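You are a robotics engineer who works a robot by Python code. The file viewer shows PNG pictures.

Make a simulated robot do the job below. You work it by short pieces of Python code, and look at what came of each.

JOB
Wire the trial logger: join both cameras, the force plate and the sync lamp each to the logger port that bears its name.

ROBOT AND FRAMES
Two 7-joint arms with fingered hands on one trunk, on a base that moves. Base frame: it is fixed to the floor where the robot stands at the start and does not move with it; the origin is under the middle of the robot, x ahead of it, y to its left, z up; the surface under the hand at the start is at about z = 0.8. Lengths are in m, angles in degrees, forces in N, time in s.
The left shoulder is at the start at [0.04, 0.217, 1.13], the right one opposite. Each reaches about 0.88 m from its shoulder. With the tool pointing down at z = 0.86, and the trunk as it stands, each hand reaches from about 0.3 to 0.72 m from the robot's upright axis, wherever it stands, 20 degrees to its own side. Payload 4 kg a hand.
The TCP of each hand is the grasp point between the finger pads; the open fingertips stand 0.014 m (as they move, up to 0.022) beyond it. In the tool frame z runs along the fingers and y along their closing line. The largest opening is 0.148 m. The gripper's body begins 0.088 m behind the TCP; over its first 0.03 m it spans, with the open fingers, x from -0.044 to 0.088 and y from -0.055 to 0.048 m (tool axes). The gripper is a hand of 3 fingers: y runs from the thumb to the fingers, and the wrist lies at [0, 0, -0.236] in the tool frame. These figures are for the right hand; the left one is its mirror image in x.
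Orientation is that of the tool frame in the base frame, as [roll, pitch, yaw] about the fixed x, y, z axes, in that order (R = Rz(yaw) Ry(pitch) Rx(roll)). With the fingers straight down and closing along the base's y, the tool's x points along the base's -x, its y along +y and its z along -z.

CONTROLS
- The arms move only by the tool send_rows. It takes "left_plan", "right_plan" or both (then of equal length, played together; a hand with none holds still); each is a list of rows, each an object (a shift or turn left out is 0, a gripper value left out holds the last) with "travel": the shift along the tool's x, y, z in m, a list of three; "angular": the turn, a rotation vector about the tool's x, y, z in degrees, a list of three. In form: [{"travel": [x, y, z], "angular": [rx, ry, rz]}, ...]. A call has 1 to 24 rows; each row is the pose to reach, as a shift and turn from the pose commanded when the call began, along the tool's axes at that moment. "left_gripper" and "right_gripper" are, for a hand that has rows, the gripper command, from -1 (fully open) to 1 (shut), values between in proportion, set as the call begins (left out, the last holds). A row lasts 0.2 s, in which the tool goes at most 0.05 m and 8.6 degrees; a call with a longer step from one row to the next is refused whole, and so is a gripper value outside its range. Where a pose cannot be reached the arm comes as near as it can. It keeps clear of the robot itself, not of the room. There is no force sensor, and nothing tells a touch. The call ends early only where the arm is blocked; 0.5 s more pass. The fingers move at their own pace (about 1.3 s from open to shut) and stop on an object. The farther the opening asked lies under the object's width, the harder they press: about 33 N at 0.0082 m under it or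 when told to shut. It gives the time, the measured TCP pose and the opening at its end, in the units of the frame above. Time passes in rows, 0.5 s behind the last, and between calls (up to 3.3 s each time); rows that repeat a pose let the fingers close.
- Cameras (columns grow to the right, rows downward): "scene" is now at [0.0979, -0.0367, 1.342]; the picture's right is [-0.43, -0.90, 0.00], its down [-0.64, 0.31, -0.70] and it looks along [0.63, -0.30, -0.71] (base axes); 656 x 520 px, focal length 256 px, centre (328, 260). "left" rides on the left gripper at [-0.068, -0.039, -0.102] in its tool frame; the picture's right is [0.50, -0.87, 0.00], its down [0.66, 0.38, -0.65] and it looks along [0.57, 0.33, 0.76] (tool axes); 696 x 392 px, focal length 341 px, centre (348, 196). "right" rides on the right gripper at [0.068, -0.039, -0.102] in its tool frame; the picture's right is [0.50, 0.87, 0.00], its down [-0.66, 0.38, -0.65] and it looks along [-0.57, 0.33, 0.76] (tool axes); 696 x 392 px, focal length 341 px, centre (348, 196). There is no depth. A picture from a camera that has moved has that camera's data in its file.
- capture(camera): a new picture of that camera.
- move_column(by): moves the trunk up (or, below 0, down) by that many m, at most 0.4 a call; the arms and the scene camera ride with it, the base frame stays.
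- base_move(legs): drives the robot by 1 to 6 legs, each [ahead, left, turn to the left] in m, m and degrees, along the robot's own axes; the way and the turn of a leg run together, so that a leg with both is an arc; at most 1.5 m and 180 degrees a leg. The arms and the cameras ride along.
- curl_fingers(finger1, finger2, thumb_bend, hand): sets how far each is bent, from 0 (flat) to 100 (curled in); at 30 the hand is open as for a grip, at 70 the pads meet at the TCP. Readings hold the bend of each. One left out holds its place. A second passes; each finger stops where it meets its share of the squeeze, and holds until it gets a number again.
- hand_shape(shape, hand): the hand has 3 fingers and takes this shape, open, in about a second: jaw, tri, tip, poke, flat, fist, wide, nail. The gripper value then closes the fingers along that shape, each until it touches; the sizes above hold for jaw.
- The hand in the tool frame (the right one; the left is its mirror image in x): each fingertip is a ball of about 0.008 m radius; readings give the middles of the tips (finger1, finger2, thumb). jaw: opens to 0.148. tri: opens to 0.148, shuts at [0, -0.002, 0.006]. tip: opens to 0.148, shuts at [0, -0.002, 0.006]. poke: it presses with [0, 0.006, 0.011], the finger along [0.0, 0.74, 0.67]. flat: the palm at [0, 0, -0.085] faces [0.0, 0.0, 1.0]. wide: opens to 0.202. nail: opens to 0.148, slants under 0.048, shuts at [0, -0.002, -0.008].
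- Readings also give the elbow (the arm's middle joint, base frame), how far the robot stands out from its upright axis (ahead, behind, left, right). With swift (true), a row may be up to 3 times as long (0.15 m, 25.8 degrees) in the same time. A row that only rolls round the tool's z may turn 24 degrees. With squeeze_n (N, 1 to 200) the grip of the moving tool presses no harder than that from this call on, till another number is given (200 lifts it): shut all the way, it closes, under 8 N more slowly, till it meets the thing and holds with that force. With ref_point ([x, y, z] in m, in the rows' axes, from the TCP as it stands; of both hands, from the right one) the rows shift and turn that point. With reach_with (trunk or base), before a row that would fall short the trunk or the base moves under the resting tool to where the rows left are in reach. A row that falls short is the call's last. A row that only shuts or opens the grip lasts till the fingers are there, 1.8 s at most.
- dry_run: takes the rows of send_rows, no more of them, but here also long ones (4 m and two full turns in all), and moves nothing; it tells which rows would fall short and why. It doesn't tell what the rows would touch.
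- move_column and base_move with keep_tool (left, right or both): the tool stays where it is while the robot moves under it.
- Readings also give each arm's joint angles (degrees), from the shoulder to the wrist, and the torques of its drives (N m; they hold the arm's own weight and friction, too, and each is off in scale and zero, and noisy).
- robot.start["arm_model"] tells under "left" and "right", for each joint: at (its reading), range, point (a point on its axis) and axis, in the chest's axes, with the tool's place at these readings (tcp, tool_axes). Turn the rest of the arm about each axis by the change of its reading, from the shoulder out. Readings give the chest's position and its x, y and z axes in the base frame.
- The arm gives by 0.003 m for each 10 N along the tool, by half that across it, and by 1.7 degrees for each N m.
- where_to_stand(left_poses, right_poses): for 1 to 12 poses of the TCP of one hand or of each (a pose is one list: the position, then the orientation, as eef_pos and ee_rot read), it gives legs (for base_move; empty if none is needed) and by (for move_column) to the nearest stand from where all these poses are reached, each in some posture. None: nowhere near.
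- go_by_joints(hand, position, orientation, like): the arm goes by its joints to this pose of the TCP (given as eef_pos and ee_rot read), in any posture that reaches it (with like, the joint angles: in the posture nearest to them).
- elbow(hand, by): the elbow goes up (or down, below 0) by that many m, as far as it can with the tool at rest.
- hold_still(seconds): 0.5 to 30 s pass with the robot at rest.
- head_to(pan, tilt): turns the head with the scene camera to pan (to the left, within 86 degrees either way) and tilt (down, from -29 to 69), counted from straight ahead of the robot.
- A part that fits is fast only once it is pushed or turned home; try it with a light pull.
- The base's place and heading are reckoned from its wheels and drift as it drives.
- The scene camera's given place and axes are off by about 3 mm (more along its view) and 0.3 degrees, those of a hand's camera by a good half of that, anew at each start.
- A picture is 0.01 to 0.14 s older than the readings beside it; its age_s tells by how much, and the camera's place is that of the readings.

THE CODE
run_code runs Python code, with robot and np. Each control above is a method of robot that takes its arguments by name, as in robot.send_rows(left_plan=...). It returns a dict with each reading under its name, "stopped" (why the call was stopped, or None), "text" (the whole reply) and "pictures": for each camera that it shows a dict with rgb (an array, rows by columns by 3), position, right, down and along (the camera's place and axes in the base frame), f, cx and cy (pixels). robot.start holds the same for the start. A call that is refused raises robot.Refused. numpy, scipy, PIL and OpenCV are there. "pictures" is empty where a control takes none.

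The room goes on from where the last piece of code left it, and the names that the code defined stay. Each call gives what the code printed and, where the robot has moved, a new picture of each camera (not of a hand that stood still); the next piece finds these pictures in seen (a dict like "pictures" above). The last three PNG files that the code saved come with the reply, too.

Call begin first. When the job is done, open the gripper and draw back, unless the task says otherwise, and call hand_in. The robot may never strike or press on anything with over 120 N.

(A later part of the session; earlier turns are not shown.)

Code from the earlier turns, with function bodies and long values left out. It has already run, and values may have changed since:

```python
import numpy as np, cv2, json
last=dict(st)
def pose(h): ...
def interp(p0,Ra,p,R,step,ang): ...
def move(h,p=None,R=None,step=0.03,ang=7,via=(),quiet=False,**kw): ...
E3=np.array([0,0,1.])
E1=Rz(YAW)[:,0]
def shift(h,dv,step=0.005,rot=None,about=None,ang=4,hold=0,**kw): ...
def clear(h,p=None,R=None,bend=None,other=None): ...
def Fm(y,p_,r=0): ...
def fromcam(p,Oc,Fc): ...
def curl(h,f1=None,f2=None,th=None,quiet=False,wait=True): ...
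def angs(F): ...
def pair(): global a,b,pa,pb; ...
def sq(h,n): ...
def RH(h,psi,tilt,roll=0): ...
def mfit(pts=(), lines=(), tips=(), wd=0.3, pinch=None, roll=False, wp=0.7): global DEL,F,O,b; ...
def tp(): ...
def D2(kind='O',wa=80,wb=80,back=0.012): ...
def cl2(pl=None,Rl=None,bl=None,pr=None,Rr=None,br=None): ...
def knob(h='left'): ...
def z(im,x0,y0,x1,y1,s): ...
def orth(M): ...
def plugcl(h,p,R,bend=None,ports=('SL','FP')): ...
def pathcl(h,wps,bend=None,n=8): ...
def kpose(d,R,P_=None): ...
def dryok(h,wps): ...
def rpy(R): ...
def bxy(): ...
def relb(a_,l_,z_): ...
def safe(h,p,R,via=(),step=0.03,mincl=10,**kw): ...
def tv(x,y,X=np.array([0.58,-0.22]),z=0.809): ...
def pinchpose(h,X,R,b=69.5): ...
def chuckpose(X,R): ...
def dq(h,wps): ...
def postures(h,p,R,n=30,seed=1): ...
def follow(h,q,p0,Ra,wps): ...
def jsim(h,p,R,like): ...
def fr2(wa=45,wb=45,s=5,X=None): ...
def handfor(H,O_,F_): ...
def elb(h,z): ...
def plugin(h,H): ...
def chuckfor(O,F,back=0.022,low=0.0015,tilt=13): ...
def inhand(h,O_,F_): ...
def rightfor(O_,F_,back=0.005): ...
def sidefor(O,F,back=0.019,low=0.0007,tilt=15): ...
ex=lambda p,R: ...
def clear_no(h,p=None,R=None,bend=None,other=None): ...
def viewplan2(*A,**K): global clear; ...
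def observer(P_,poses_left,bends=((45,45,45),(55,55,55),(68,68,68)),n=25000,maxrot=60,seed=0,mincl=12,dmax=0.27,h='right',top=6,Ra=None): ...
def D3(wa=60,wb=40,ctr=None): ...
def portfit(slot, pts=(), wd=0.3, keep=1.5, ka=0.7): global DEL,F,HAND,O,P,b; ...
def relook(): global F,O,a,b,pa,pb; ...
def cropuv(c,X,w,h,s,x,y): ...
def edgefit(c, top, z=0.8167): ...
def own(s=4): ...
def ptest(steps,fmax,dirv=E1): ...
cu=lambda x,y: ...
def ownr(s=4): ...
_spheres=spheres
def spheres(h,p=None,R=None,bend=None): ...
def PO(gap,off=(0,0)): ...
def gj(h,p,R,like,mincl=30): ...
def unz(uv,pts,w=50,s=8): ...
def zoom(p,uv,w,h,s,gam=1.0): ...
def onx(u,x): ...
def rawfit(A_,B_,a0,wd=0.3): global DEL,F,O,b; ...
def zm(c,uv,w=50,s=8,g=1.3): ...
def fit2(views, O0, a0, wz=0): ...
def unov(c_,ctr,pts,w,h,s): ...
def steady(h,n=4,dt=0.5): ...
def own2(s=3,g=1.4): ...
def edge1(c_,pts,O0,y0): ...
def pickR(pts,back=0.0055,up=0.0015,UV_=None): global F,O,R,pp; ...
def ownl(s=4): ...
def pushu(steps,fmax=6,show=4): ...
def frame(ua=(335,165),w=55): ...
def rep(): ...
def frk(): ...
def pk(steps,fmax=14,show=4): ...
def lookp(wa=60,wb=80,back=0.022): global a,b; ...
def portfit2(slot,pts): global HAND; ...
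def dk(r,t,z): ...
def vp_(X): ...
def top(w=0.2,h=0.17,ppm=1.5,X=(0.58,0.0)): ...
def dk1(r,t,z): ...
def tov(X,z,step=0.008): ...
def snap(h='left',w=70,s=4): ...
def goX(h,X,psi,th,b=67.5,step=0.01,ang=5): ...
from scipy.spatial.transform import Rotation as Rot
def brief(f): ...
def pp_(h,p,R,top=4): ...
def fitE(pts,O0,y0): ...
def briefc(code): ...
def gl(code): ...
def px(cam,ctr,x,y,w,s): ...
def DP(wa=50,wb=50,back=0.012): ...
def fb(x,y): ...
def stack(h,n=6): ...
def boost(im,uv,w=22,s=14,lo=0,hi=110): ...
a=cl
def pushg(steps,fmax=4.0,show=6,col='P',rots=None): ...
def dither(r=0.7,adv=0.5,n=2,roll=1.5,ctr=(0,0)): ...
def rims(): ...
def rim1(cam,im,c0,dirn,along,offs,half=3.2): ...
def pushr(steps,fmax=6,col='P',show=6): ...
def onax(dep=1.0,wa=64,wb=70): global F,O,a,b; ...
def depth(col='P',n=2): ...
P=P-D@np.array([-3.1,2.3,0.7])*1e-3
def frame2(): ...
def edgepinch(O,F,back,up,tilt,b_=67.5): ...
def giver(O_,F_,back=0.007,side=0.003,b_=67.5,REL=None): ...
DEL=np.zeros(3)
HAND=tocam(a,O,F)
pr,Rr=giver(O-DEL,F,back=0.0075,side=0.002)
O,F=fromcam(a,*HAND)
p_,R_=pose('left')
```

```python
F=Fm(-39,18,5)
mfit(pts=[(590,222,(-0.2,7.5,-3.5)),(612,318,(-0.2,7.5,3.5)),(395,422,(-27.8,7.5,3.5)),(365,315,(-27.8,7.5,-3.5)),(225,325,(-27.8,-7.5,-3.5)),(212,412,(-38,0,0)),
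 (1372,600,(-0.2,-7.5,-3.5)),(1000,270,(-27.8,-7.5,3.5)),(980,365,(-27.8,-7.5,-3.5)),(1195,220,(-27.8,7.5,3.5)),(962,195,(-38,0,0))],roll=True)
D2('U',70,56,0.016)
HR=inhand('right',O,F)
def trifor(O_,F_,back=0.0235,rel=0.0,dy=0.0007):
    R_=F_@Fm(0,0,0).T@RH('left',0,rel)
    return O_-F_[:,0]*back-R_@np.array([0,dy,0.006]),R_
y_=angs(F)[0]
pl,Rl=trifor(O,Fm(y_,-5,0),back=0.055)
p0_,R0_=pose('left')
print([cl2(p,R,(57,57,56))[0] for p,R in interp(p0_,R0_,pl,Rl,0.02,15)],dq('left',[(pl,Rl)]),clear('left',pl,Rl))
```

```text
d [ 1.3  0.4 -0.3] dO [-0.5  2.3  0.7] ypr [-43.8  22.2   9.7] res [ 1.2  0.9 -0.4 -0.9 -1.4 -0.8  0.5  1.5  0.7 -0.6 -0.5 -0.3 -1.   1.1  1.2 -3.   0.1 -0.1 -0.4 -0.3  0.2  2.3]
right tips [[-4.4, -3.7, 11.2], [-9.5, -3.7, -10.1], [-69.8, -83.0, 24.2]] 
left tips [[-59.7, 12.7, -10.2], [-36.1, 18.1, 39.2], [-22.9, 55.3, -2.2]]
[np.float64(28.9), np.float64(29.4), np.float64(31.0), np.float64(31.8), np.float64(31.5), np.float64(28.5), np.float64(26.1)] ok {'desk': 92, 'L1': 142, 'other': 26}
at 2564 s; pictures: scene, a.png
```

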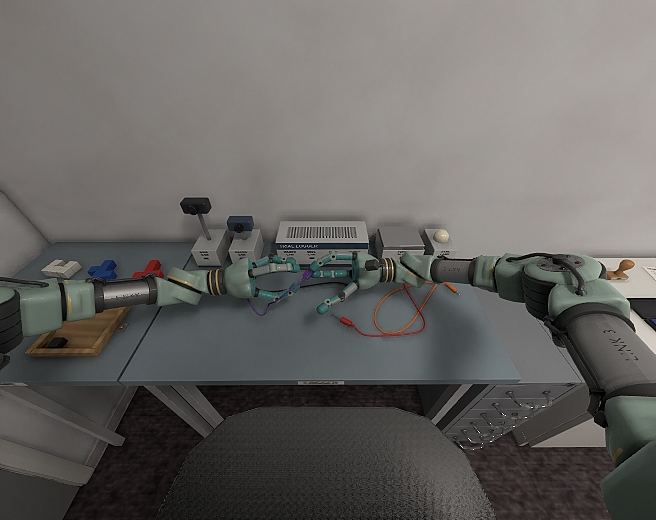

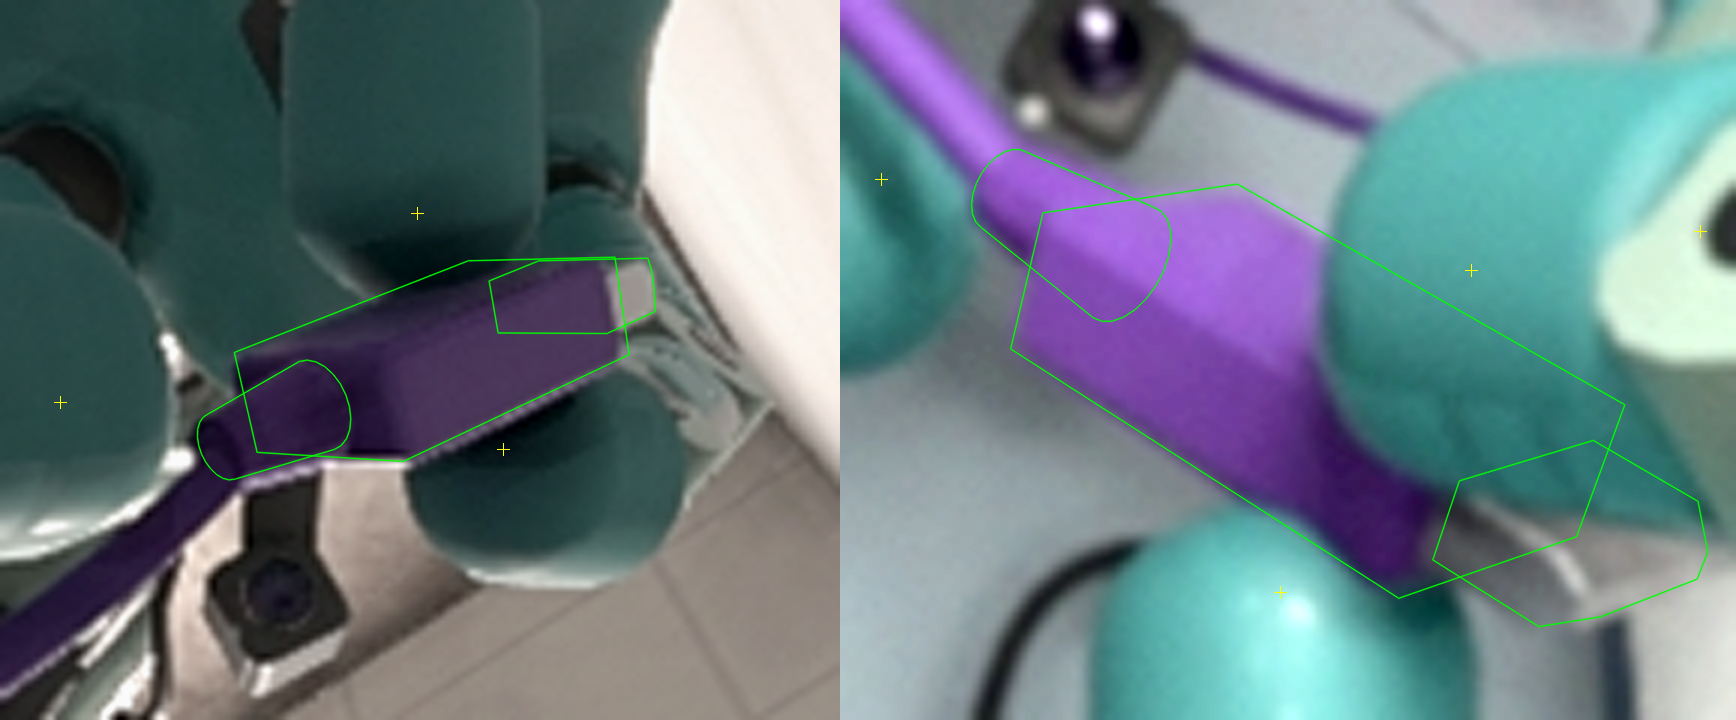

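```python
pl,Rl=trifor(O-E3*0.008,Fm(y_,0,0),back=0.056)
move('left',pl,Rl,step=0.008,ang=5)
pair(); O,F=plugin('right',HR) if False else (O,F); tp(); D2('U',70,56,0.016)
```

```text
left at [ 0.5218 -0.1384  0.9188] err mm [-0.8 -0.8  1.8] deg [-0.1  0.3 -0.1] q [27.4, 47.1, -54.4, 122.6, -15.9, -20.1, -105.6]
right tips [[-3.7, -2.9, 9.9], [-9.7, -3.4, -11.0], [-69.7, -83.0, 24.5]] 
left tips [[-60.1, 26.5, -3.4], [-59.1, -28.6, 5.9], [-41.3, 7.3, 46.8]]
at 2569 s; pictures: scene, left, a.png
```

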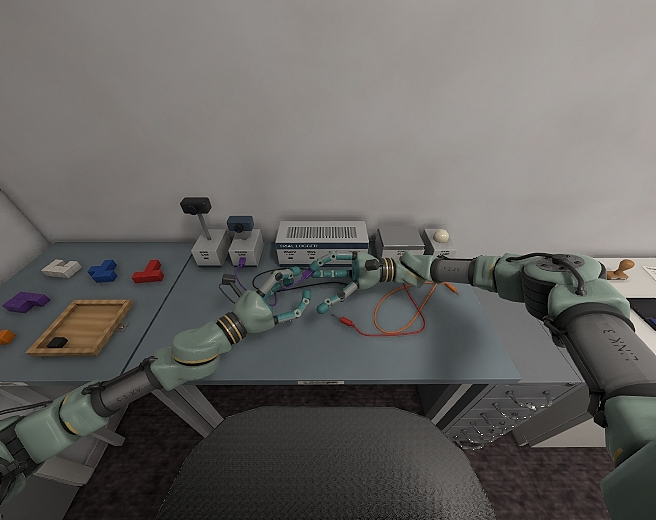

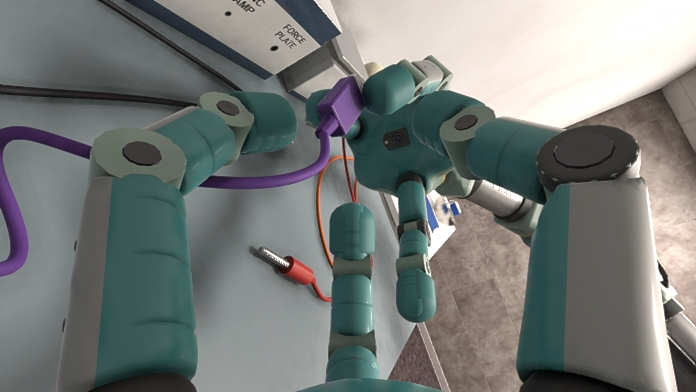

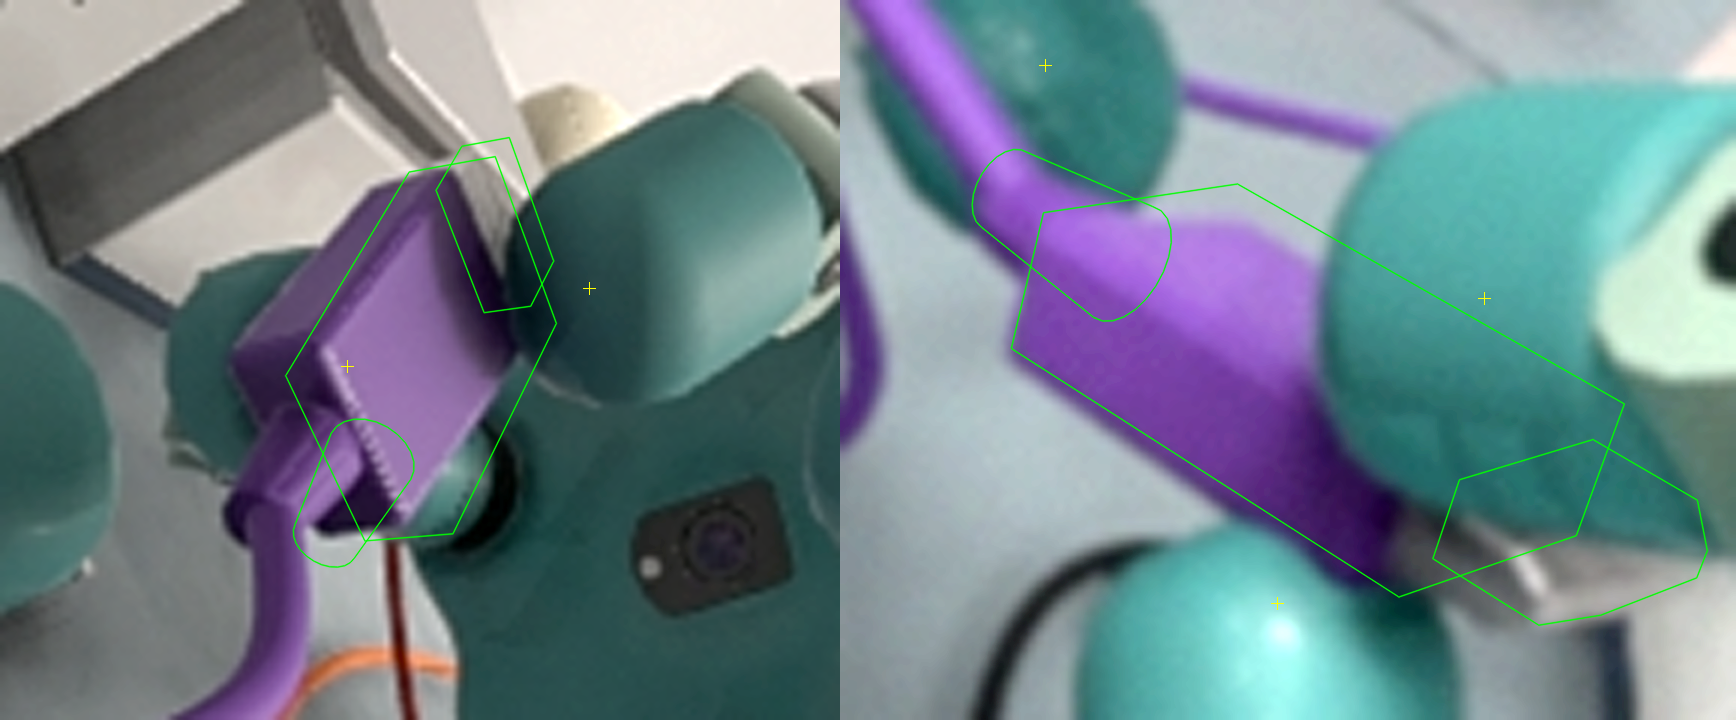

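```python
elb('left',1.02)
Fn=Fm(-44,6,3); On=O+E3*0.010
pr,Rr=handfor(HR,On-DEL,Fn)
print(clear('right',pr,Rr),dq('right',[(pr,Rr)]))
shift('left',E3*0.012,step=0.006)
move('right',pr,Rr,step=0.005,ang=2.5)
O,F=On,Fn
pair(); tp(); D2('U',64,56,0.016); print(last['right_elbow'])
```

```text
elbow [0.3002, 0.2987, 1.0064] [59.2, 52.3, -97.6, 122.6, -46.0, -41.5, -51.9]
{'desk': 43, 'FP': 88, 'other': 34} ok
right at [ 0.5532 -0.1907  0.931 ] err mm [ 1.8 -1.8 -1.6] deg [-0.1 -0.3 -0.2] q [75.7, 28.1, -111.4, 72.3, -130.9, -65.6, -19.3]
right tips [[-1.7, -2.6, 8.2], [-7.5, -3.0, -12.7], [-67.9, -82.7, 22.0]] 
left tips [[-57.9, 24.6, -15.6], [-56.7, -31.2, -12.5], [-52.6, -0.1, 35.4]]
[0.335, -0.5648, 1.0483]
at 2575 s; pictures: scene, right, left, a.png
```

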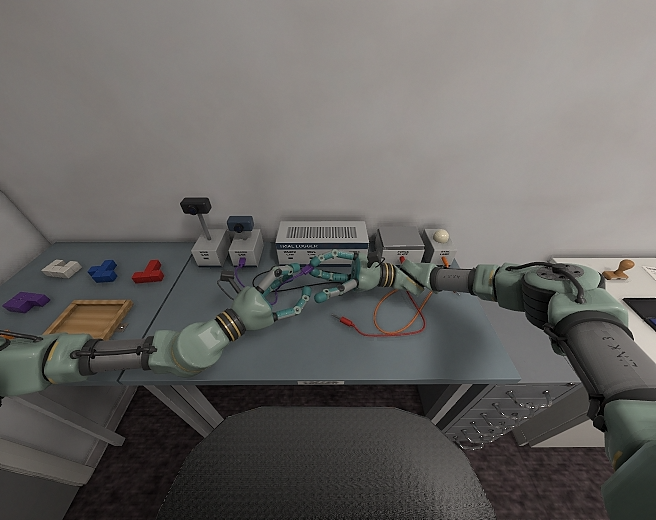

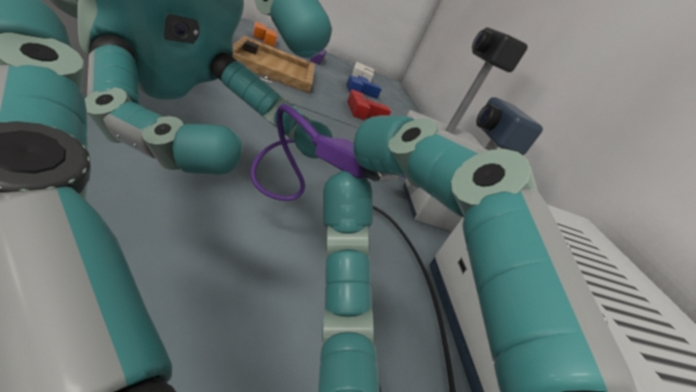

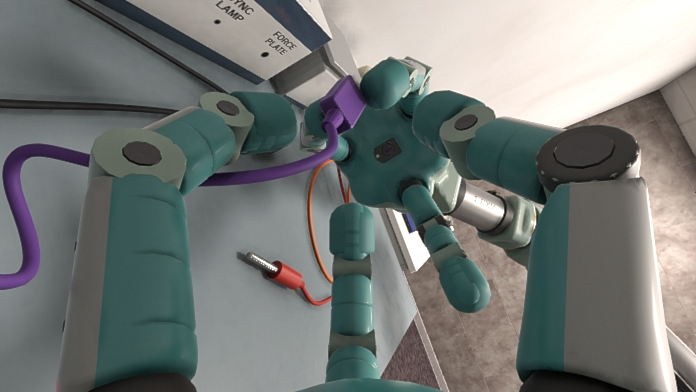

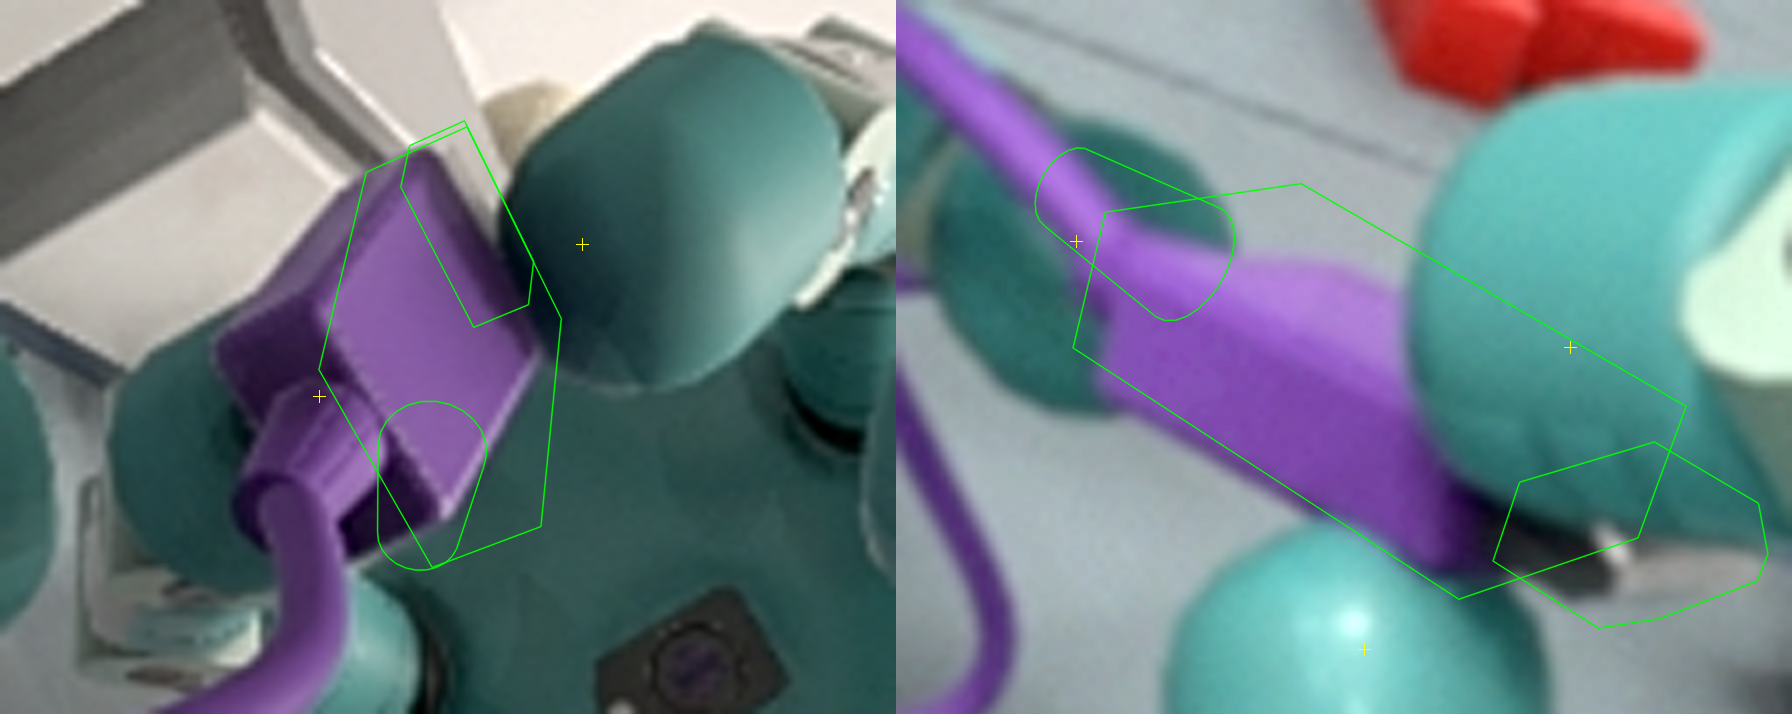

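```python
mfit(pts=[(425,150,(-0.2,7.5,3.5)),(540,348,(-0.2,-7.5,3.5)),(325,315,(-27.8,7.5,3.5)),(440,515,(-27.8,-7.5,3.5)),(215,345,(-27.8,7.5,-3.5)),(335,555,(-27.8,-7.5,-3.5)),(282,515,(-38,0,0)),
 (1125,285,(-27.8,-7.5,3.5)),(1097,378,(-27.8,-7.5,-3.5)),(1345,262,(-27.8,7.5,3.5)),(1450,568,(-0.2,-7.5,-3.5)),(1100,235,(-38,0,0))],tips=[(622,268,0.15),(1075,270,0.3)],roll=True)
D2('U',64,56,0.016)
for rel in (0,3,6):
    pl,Rl=trifor(O,F,back=0.022,rel=rel); print(rel,cl2(pl,Rl,(65,65,67.5)),clear('left',pl,Rl,(62,62,62)),dq('left',[(pl,Rl)]))
```

```text
d [-1.5  2.5 -0.3] dO [-1.6  3.9 -1.4] ypr [-52.4  12.2   1.9] res [ 1.2 -0.2 -1.6 -1.2 -0.8 -0.6 -1.   0.8  1.5  0.9  0.8  0.   0.  -0.2  0.6 -3.   1.3  0.2 -2.4 -0.9 -1.1  1.1  1.5  2.8 -1.  -0.2  0.9 -0.4]
right tips [[1.1, -3.7, 9.0], [-7.1, -4.2, -11.1], [-51.6, -92.8, 26.0]] 
left tips [[-57.8, 16.0, -7.3], [-48.7, -39.2, -7.2], [-43.3, -9.4, 41.5]]
Traceback (most recent call last):
  File "code588", line 5, in <module>
    pl,Rl=trifor(O,F,back=0.022,rel=rel); print(rel,cl2(pl,Rl,(65,65,67.5)),clear('left',pl,Rl,(62,62,62)),dq('left',[(pl,Rl)]))
                                                                                                           ~~^^^^^^^^^^^^^^^^^^
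  File "code225", line 4, in dq
    t=robot.dry_run(**{h+'_plan':[rel(p0,Ra,np.array(p,float),R) for p,R in wps]})['text']
                                  ~~~^^^^^^^^^^^^^^^^^^^^^^^^^^^
TypeError: 'int' object is not callable
at 2575 s; pictures: a.png
```

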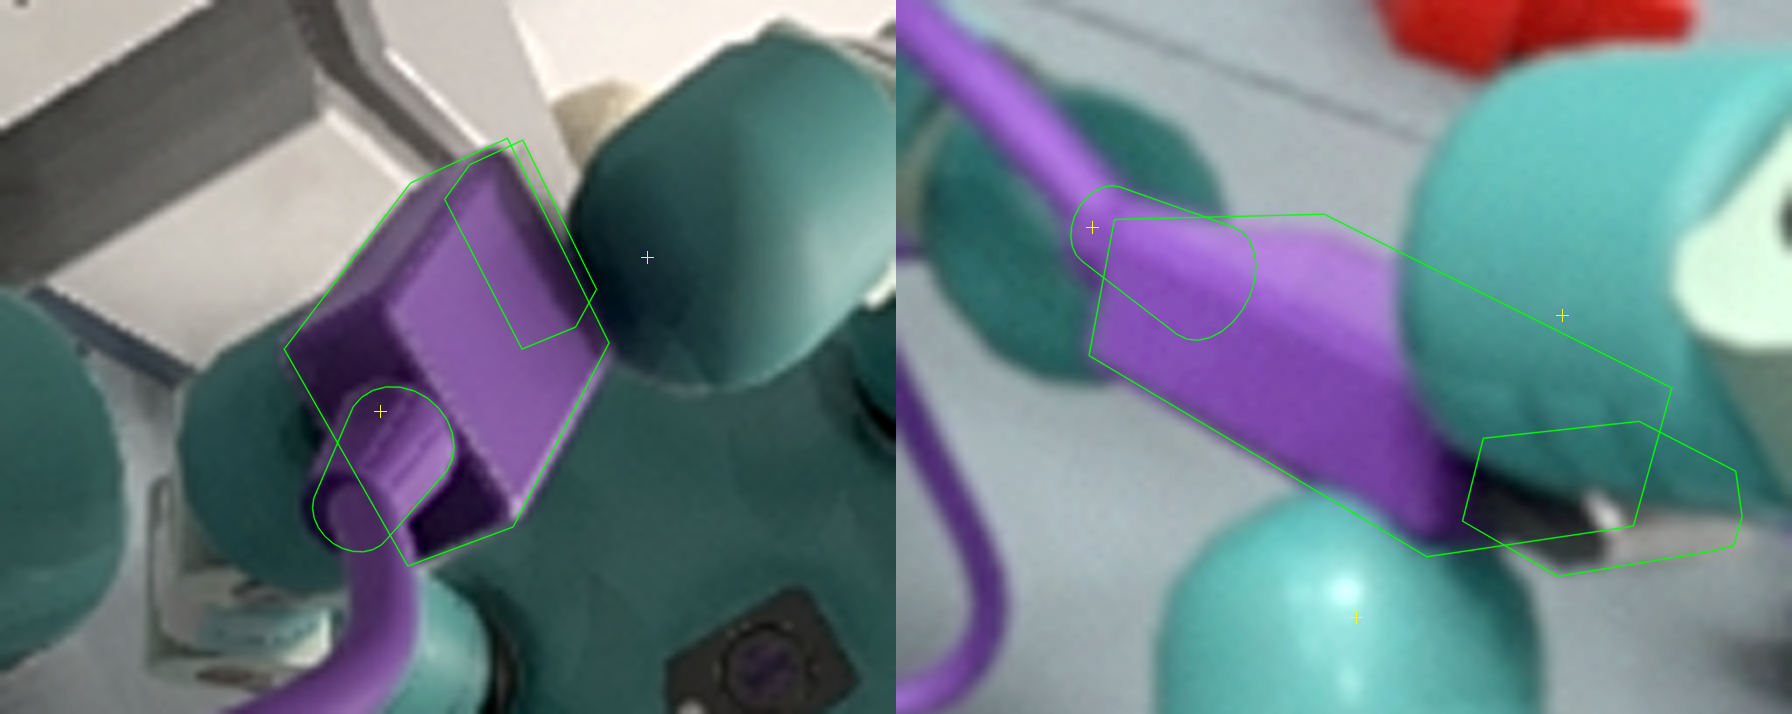

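```python
def rel(p0,Ra,p,R):
    return {'travel':[float(v) for v in Ra.T@(np.array(p,float)-p0)],'angular':[float(v) for v in Rot.from_matrix(Ra.T@R).as_rotvec(degrees=True)]}
for rl_ in (0,3,6):
    pl,Rl=trifor(O,F,back=0.020,rel=rl_); print(rl_,cl2(pl,Rl,(65,65,67.5)),cl2(pl,Rl,(62,62,62)),clear('left',pl,Rl,(62,62,62)),dq('left',[(pl,Rl)]))
curl('left',61,61,61)
pl,Rl=trifor(O,F,back=0.020,rel=4)
move('left',pl-Rl[:,2]*0.018,Rl,step=0.006,ang=3)
pair(); tp(); D2('U',64,56,0.016)
```

```text
0 (np.float64(-2.7), 23, 23) (np.float64(0.0), 23, 23) {'desk': 20, 'L1': 114, 'other': 3} ok
3 (np.float64(-2.4), 23, 23) (np.float64(0.5), 23, 23) {'desk': 33, 'L1': 115, 'other': 3} ok
6 (np.float64(-2.0), 23, 23) (np.float64(0.9), 23, 23) {'desk': 46, 'L1': 115, 'other': 4} ok
bend [60.0, 61.0, 60.0] tips [[-21.9, 13.1, 6.2], [22.2, 13.3, 6.0], [-0.5, -25.3, 5.8]]
left at [ 0.5396 -0.1443  0.9263] err mm [ 1.3 -0.4  0.3] deg [ 0.  -0.2  0.2] q [55.4, 50.6, -91.4, 110.4, -85.6, -33.9, -19.8]
right tips [[1.0, -3.8, 9.0], [-7.2, -4.3, -11.1], [-51.6, -92.8, 26.0]] 
left tips [[-37.5, 22.8, -10.9], [-37.6, -21.3, -11.3], [-35.2, 1.2, 27.4]]
at 2582 s; pictures: scene, left, a.png
```

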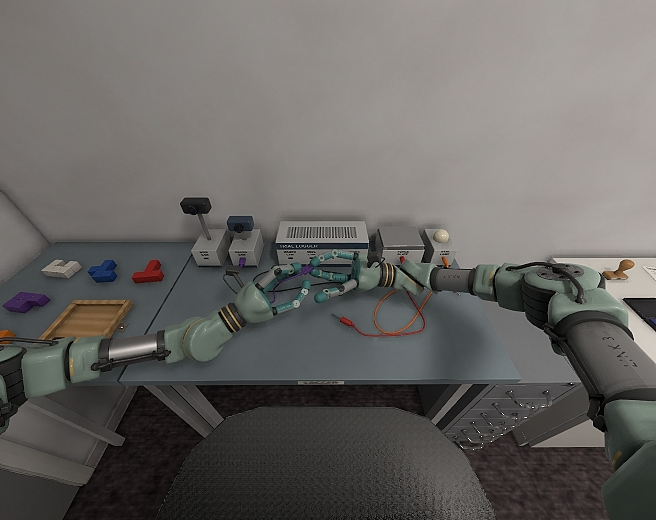

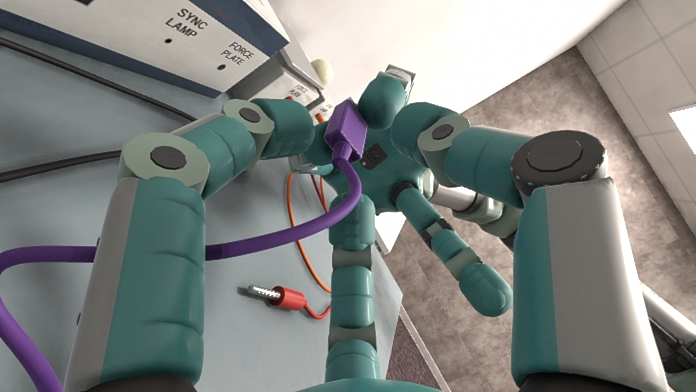

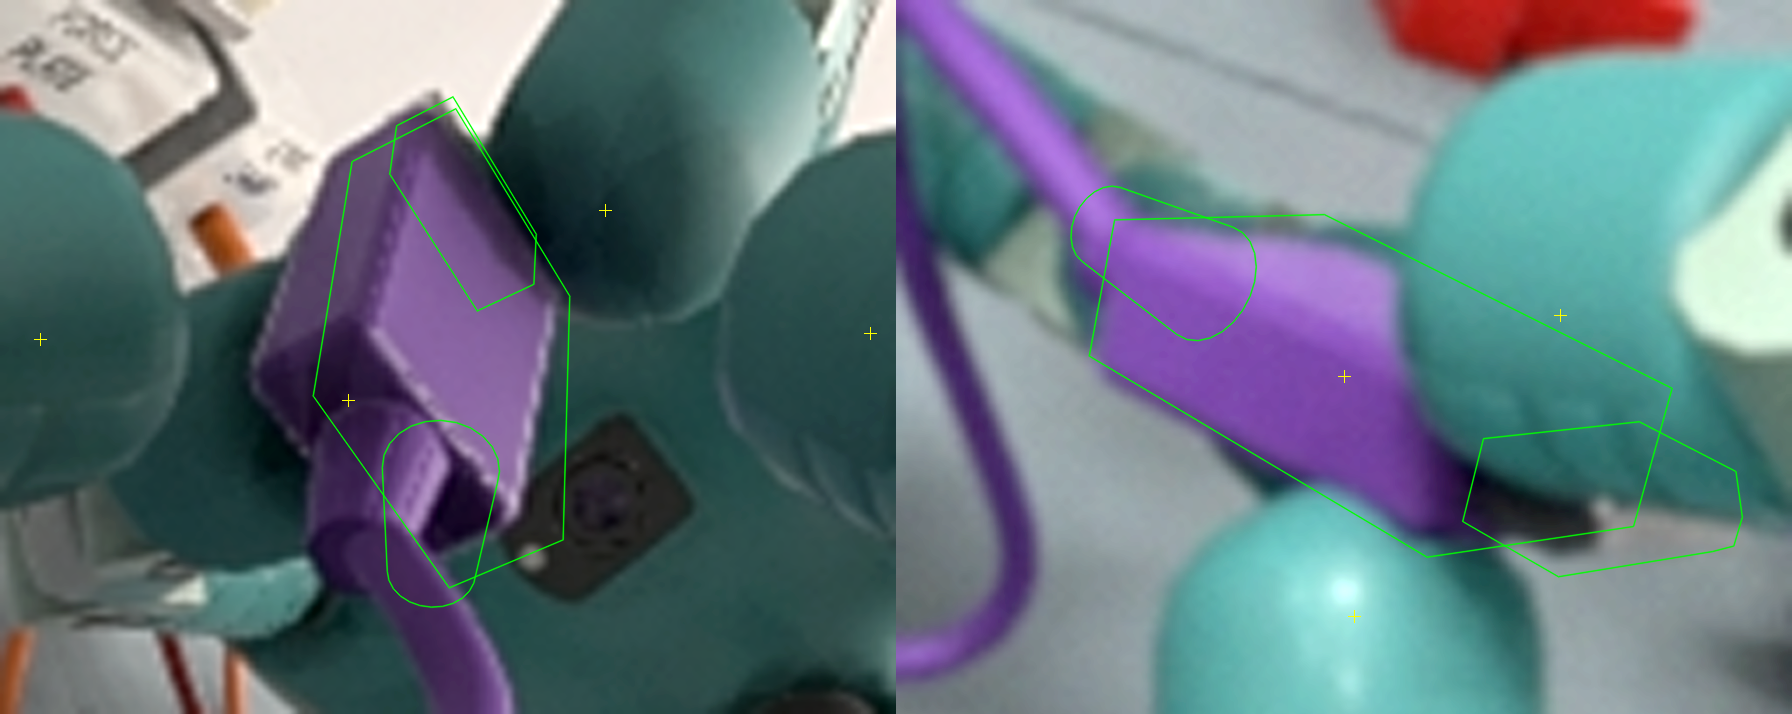

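```python
mfit(pts=[(435,95,(-0.2,7.5,3.5)),(555,298,(-0.2,-7.5,3.5)),(375,330,(-27.8,7.5,3.5)),(513,515,(-27.8,-7.5,3.5)),(255,380,(-27.8,7.5,-3.5)),(335,160,(-0.2,7.5,-3.5)),(355,552,(-38,0,0)),
 (1118,262,(-27.8,-7.5,3.5)),(1100,372,(-27.8,-7.5,-3.5)),(1375,250,(-27.8,7.5,3.5)),(1440,528,(-0.2,-7.5,-3.5)),(1100,235,(-38,0,0))],roll=True)
curl('left',62.5,62.5,63)
pl,Rl=trifor(O,F,back=0.0205,rel=5); print(cl2(pl,Rl),clear('left',pl,Rl))
move('left',pl,Rl,step=0.004,ang=2)
pair(); tp(); D2('U',64,56,0.016)
```

```text
d [ 2.   6.1 -2.6] dO [ 0.7  1.9 -0.3] ypr [-55.7  15.6   0.4] res [-0.3  1.7 -0.8 -1.5 -1.2 -0.3 -1.4  1.   1.7 -0.4  1.4 -0.8  0.6  0.2  1.6 -2.7  1.  -1.  -4.7 -0.2 -0.5  1.4  2.6  2.4]
right tips [[-1.8, -0.9, 7.3], [-11.1, -1.1, -12.3], [-48.3, -93.4, 23.6]] 
left tips [[-37.9, 19.5, -7.8], [-35.7, -24.5, -10.0], [-32.1, -3.4, 29.3]]
bend [62.0, 62.0, 63.0] tips [[-19.5, 11.8, 6.3], [20.2, 12.1, 6.0], [0.4, -20.9, 5.5]]
(np.float64(1.2), 23, 23) {'desk': 26, 'L1': 111, 'other': 4}
left at [ 0.5479 -0.155   0.927 ] err mm [-2.   1.   0.2] deg [-0.2  0.2 -0.5] q [58.1, 47.9, -94.1, 104.5, -96.8, -37.0, -3.0]
right tips [[-1.6, -0.9, 7.3], [-11.0, -1.0, -12.3], [-48.2, -93.4, 23.6]] 
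left tips [[-23.1, 18.2, -10.5], [-23.7, -21.5, -10.5], [-21.2, -1.5, 22.3]]
at 2585 s; pictures: scene, left, a.png
```

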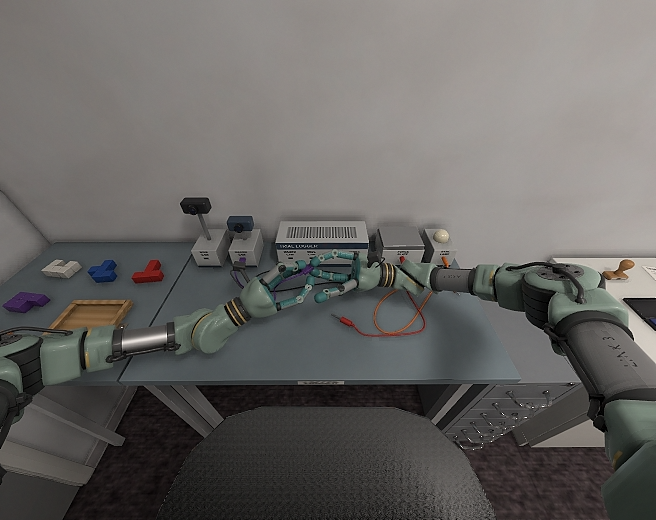

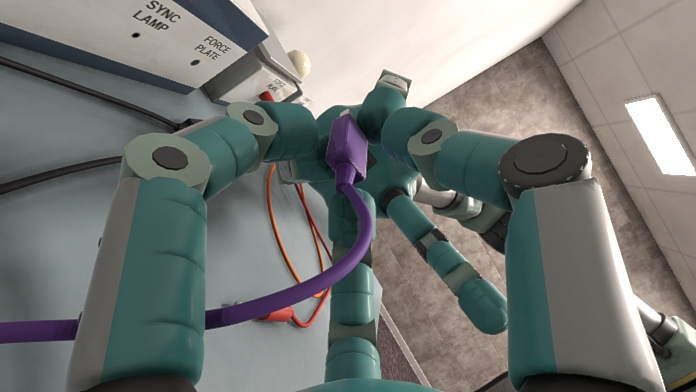

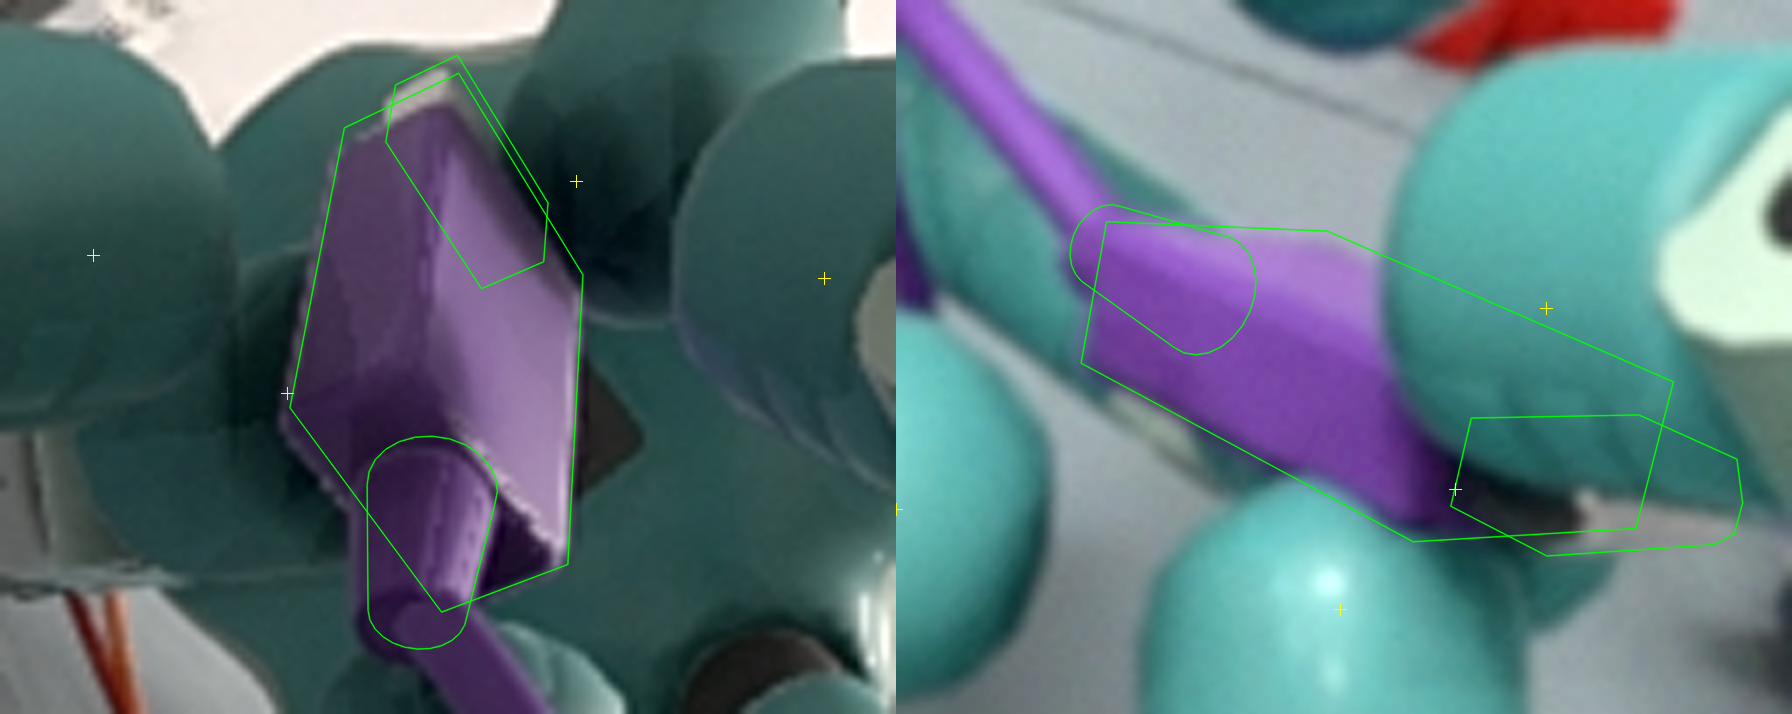

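```python
shift('left',F@np.array([1.5,1.0,0])*1e-3,step=0.002,hold=1)
sq('left',15)
curl('left',64.2,64.2,66); curl('left',65,65,67.3)
pair(); tp(); D2('U',64,56,0.016)
```

```text
bend [64.0, 64.0, 66.0] tips [[-16.7, 10.5, 6.0], [16.8, 10.1, 6.0], [-0.4, -15.1, 6.1]]
bend [64.0, 66.0, 67.0] tips [[-16.5, 8.2, 7.1], [14.7, 6.7, 5.4], [0.3, -12.3, 6.2]]
right tips [[-1.8, -0.9, 7.3], [-11.1, -1.1, -12.3], [-48.3, -93.4, 23.6]] 
left tips [[-21.1, 15.0, -7.8], [-21.2, -14.1, -7.4], [-18.8, 0.3, 13.7]]
at 2591 s; pictures: scene, left, a.png
```

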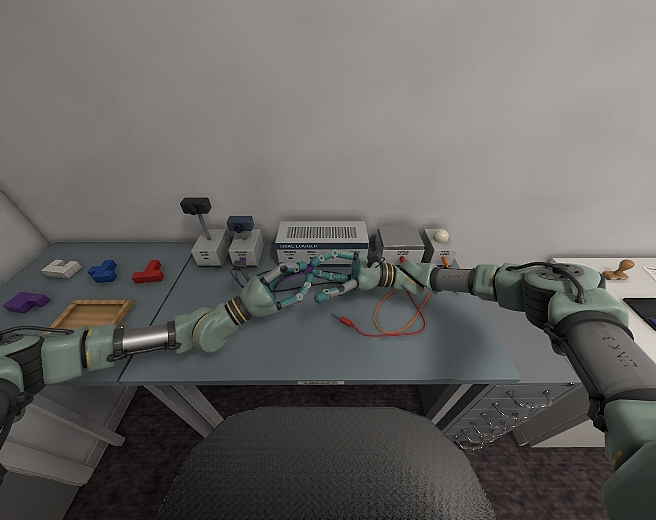

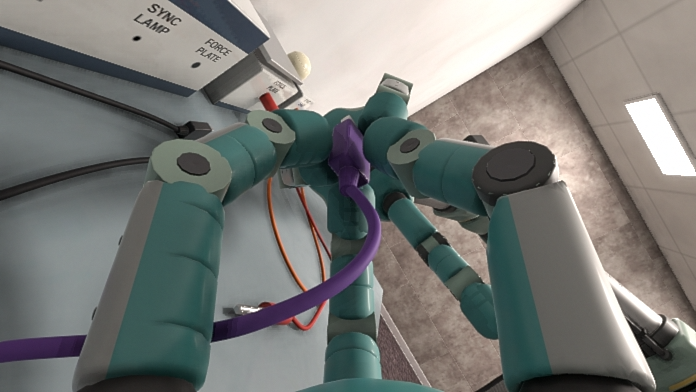

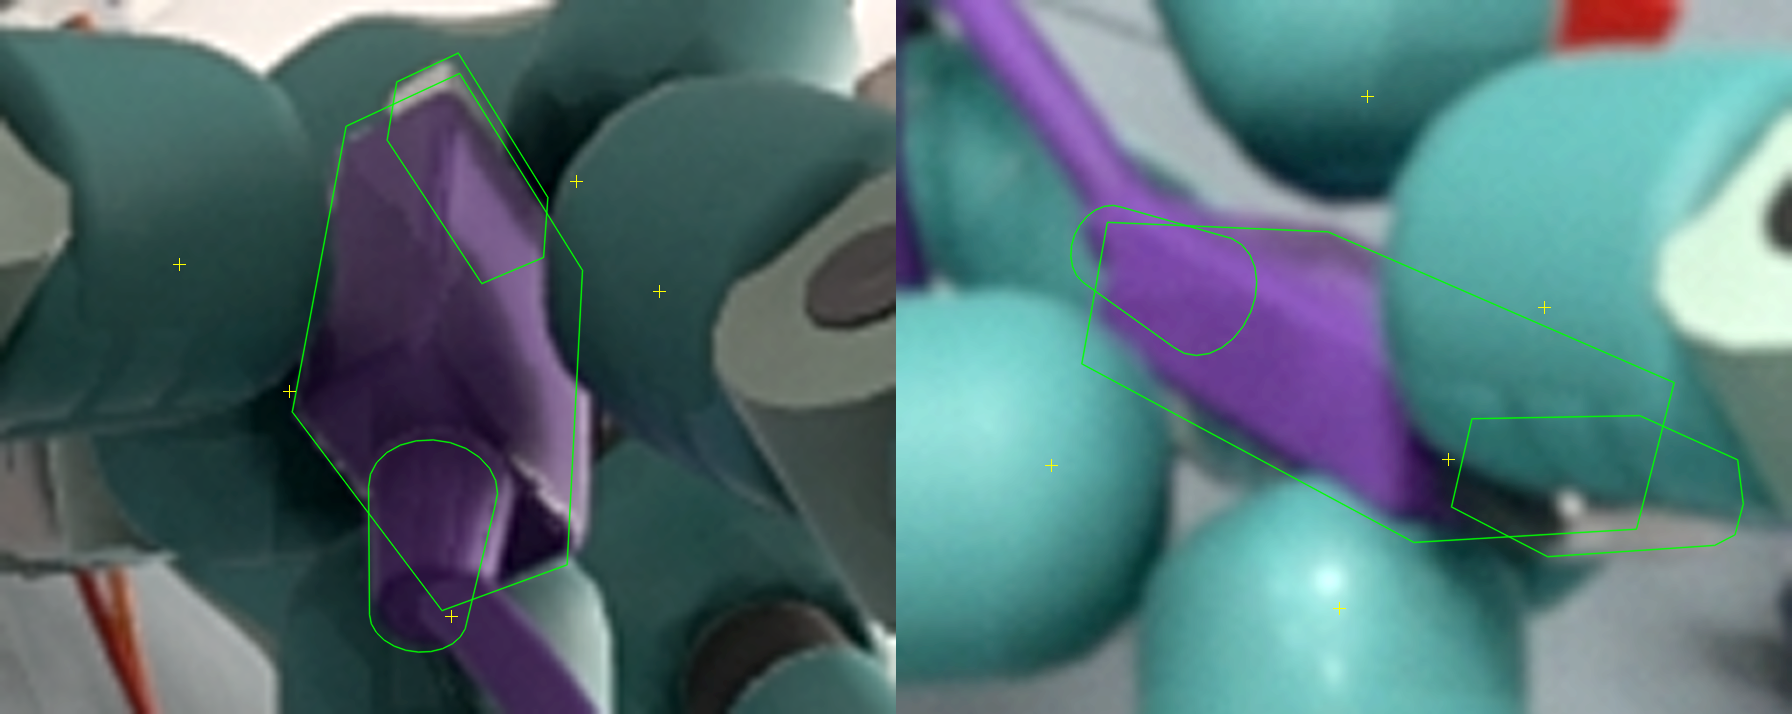

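```python
curl('left',65.5,66,68.5); curl('left',66.3,66.5,69.5)
pair(); tp(); D2('U',64,56,0.016)
```

```text
bend [64.0, 65.0, 68.0] tips [[-16.1, 7.0, 6.9], [12.8, 7.6, 6.5], [0.7, -12.6, 6.1]]
bend [67.0, 66.0, 69.0] tips [[-11.2, 5.6, 7.4], [12.0, 8.8, 5.7], [0.2, -10.0, 6.0]]
right tips [[-1.4, -2.9, 4.7], [-9.4, -1.4, -12.3], [-47.9, -93.7, 23.6]] 
left tips [[-19.5, 11.9, -4.4], [-21.5, -11.3, -7.3], [-19.6, 0.6, 11.3]]
at 2596 s; pictures: scene, left, a.png
```

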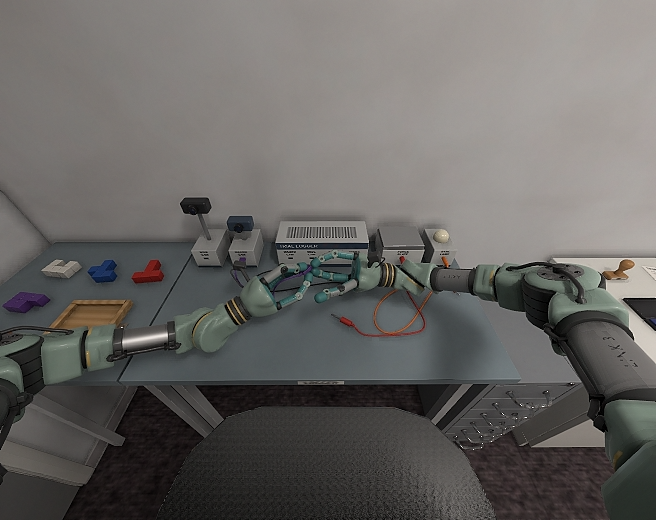

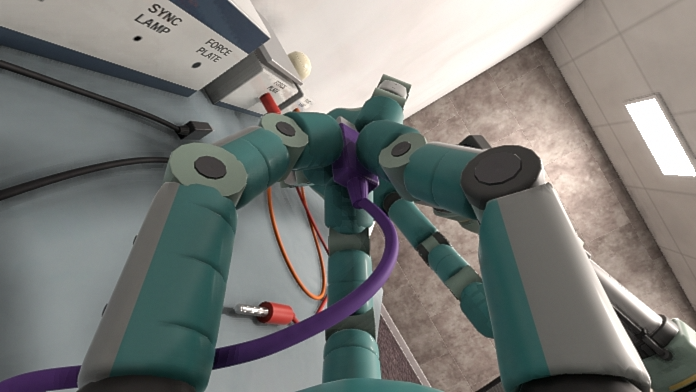

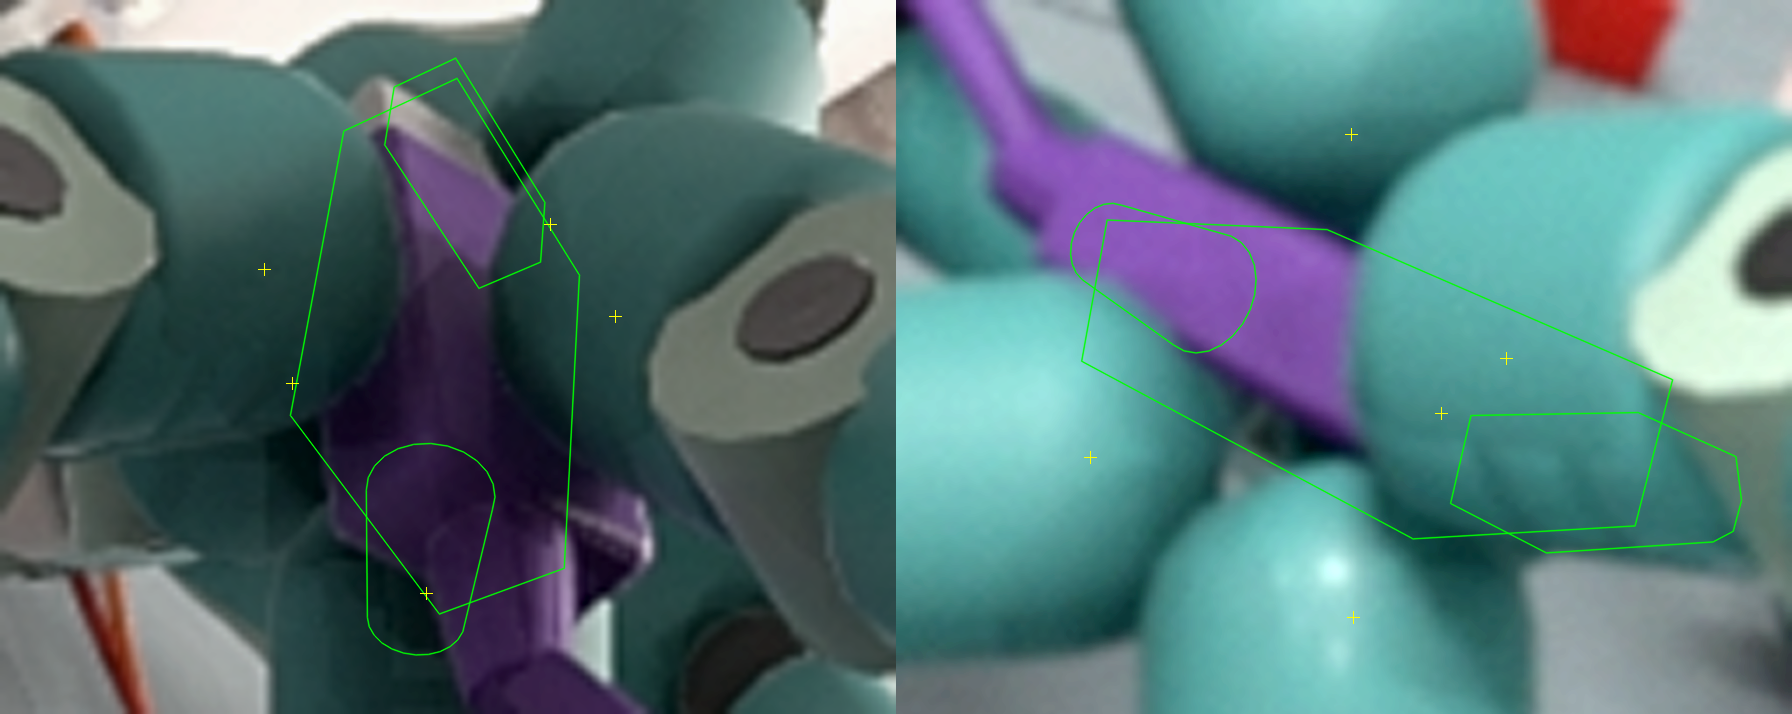

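```python
brief(_spheres)
def low_(p,R,bend):
    S=spheres('left',p,R,bend); z=S[:,2]-S[:,3]-0.801
    o=np.argsort(z)[:3]; return [(int(i),round(z[i]*1000,1)) for i in o]
X_=P-E1*0.030
for al in (8,10,12,14,16):
    R_=RH('left',0,al)
    pj=X_-R_@np.array([0,-0.0072,0.006])
    Q=Rot.from_rotvec(R_[:,2]*np.radians(30)).as_matrix(); R2=Q@R_
    ctr=0.5*(np.array([0,-0.0135,0.006])+np.array([0.0117,0.0067,0.006]))
    p2=X_-R2@ctr
    print(al,'jaw',low_(pj,R_,(70,70,65)),'roll30',low_(p2,R2,(67,67,67)))
```

```text
spheres (h, p=None, R=None, bend=None)
  p pop_jump_i pose h (1) unpack_seq ->('p', 'R')
  bend pop_jump_i last h '_bend' + [] jump_forwa bend ->bend
  h 'right' == pop_jump_i 1 jump_forwa -1 ->sx build_list ->S
  zip bend np .array sx 0.866 * 0.5 0 build_list (1) np .array sx unary_nega 0.866 * 0.5 0 build_list (1) np .array build_list (0, -1.0, 0) list_exten (1) build_list (2) get_iter for_iter unpack_seq ->('b', 'e')
  range 1 7 (2) get_iter i build_list get_iter for_iter ->i np .interp b TB None None build_slic 0 build_tupl [] TB None None build_slic i build_tupl [] (3) list_appen jump_backw end_for ->v ->i (0.033, -0.09) v 0 [] v 1 [] build_tupl v 2 [] v 3 [] build_tupl v 4 [] v 5 [] build_tupl build_list ->ch
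  zip ch None -1 binary_sli ch 1 None binary_sli (2) get_iter for_iter unpack_seq ->('a', 'c')
  (0.25, 0.5, 0.75, 1) get_iter for_iter ->('t', 'S') .append np .r_ ('e', 'a') 0 [] c 0 [] a 0 [] - t * + * np .array 0 0 a 1 [] c 1 [] a 1 [] - t * + build_list (1) + 0.0105 build_tupl [] (1) jump_backw end_for jump_backw
  end_for jump_backw
  end_for
  S build_list (0, 0, -0.115, 0.046) list_exten build_list (0, 0, -0.16, 0.036) list_exten build_list (0, 0, -0.2, 0.042) list_exten build_list (0, 0, -0.24, 0.055) list_exten np .r_ FT h [] 0.088 * build_list (0, 0, -0.112) list_exten + 0.024 build_tupl [] np .r_ FT h [] 0.095 * build_list (0, 0, -0.14) list_exten + 0.012 build_tupl [] np .r_ FT h [] 0.06 * build_list (0, 0, -0.12) list_exten + 0.012 build_tupl [] build_list += ->S
  np .array S (1) ->('S', 'S') None None build_slic None 3 build_slic build_tupl [] R .T @ p + S None None build_slic None 3 build_slic build_tupl ->None S return_val
  ->i reraise
8 jaw [(36, np.float64(2.9)), (3, np.float64(6.5)), (15, np.float64(6.5))] roll30 [(15, np.float64(-3.6)), (16, np.float64(-1.5)), (17, np.float64(0.6))]
10 jaw [(36, np.float64(7.1)), (3, np.float64(8.2)), (15, np.float64(8.2))] roll30 [(15, np.float64(-1.9)), (16, np.float64(-0.1)), (17, np.float64(1.8))]
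12 jaw [(3, np.float64(9.9)), (15, np.float64(9.9)), (4, np.float64(10.5))] roll30 [(15, np.float64(-0.1)), (16, np.float64(1.5)), (17, np.float64(3.0))]
14 jaw [(3, np.float64(11.7)), (15, np.float64(11.7)), (4, np.float64(11.9))] roll30 [(15, np.float64(1.7)), (16, np.float64(3.0)), (17, np.float64(4.3))]
16 jaw [(7, np.float64(13.4)), (19, np.float64(13.4)), (18, np.float64(13.4))] roll30 [(15, np.float64(3.6)), (16, np.float64(4.6)), (17, np.float64(5.5))]
at 2596 s; pictures: none, as the robot has not moved
```

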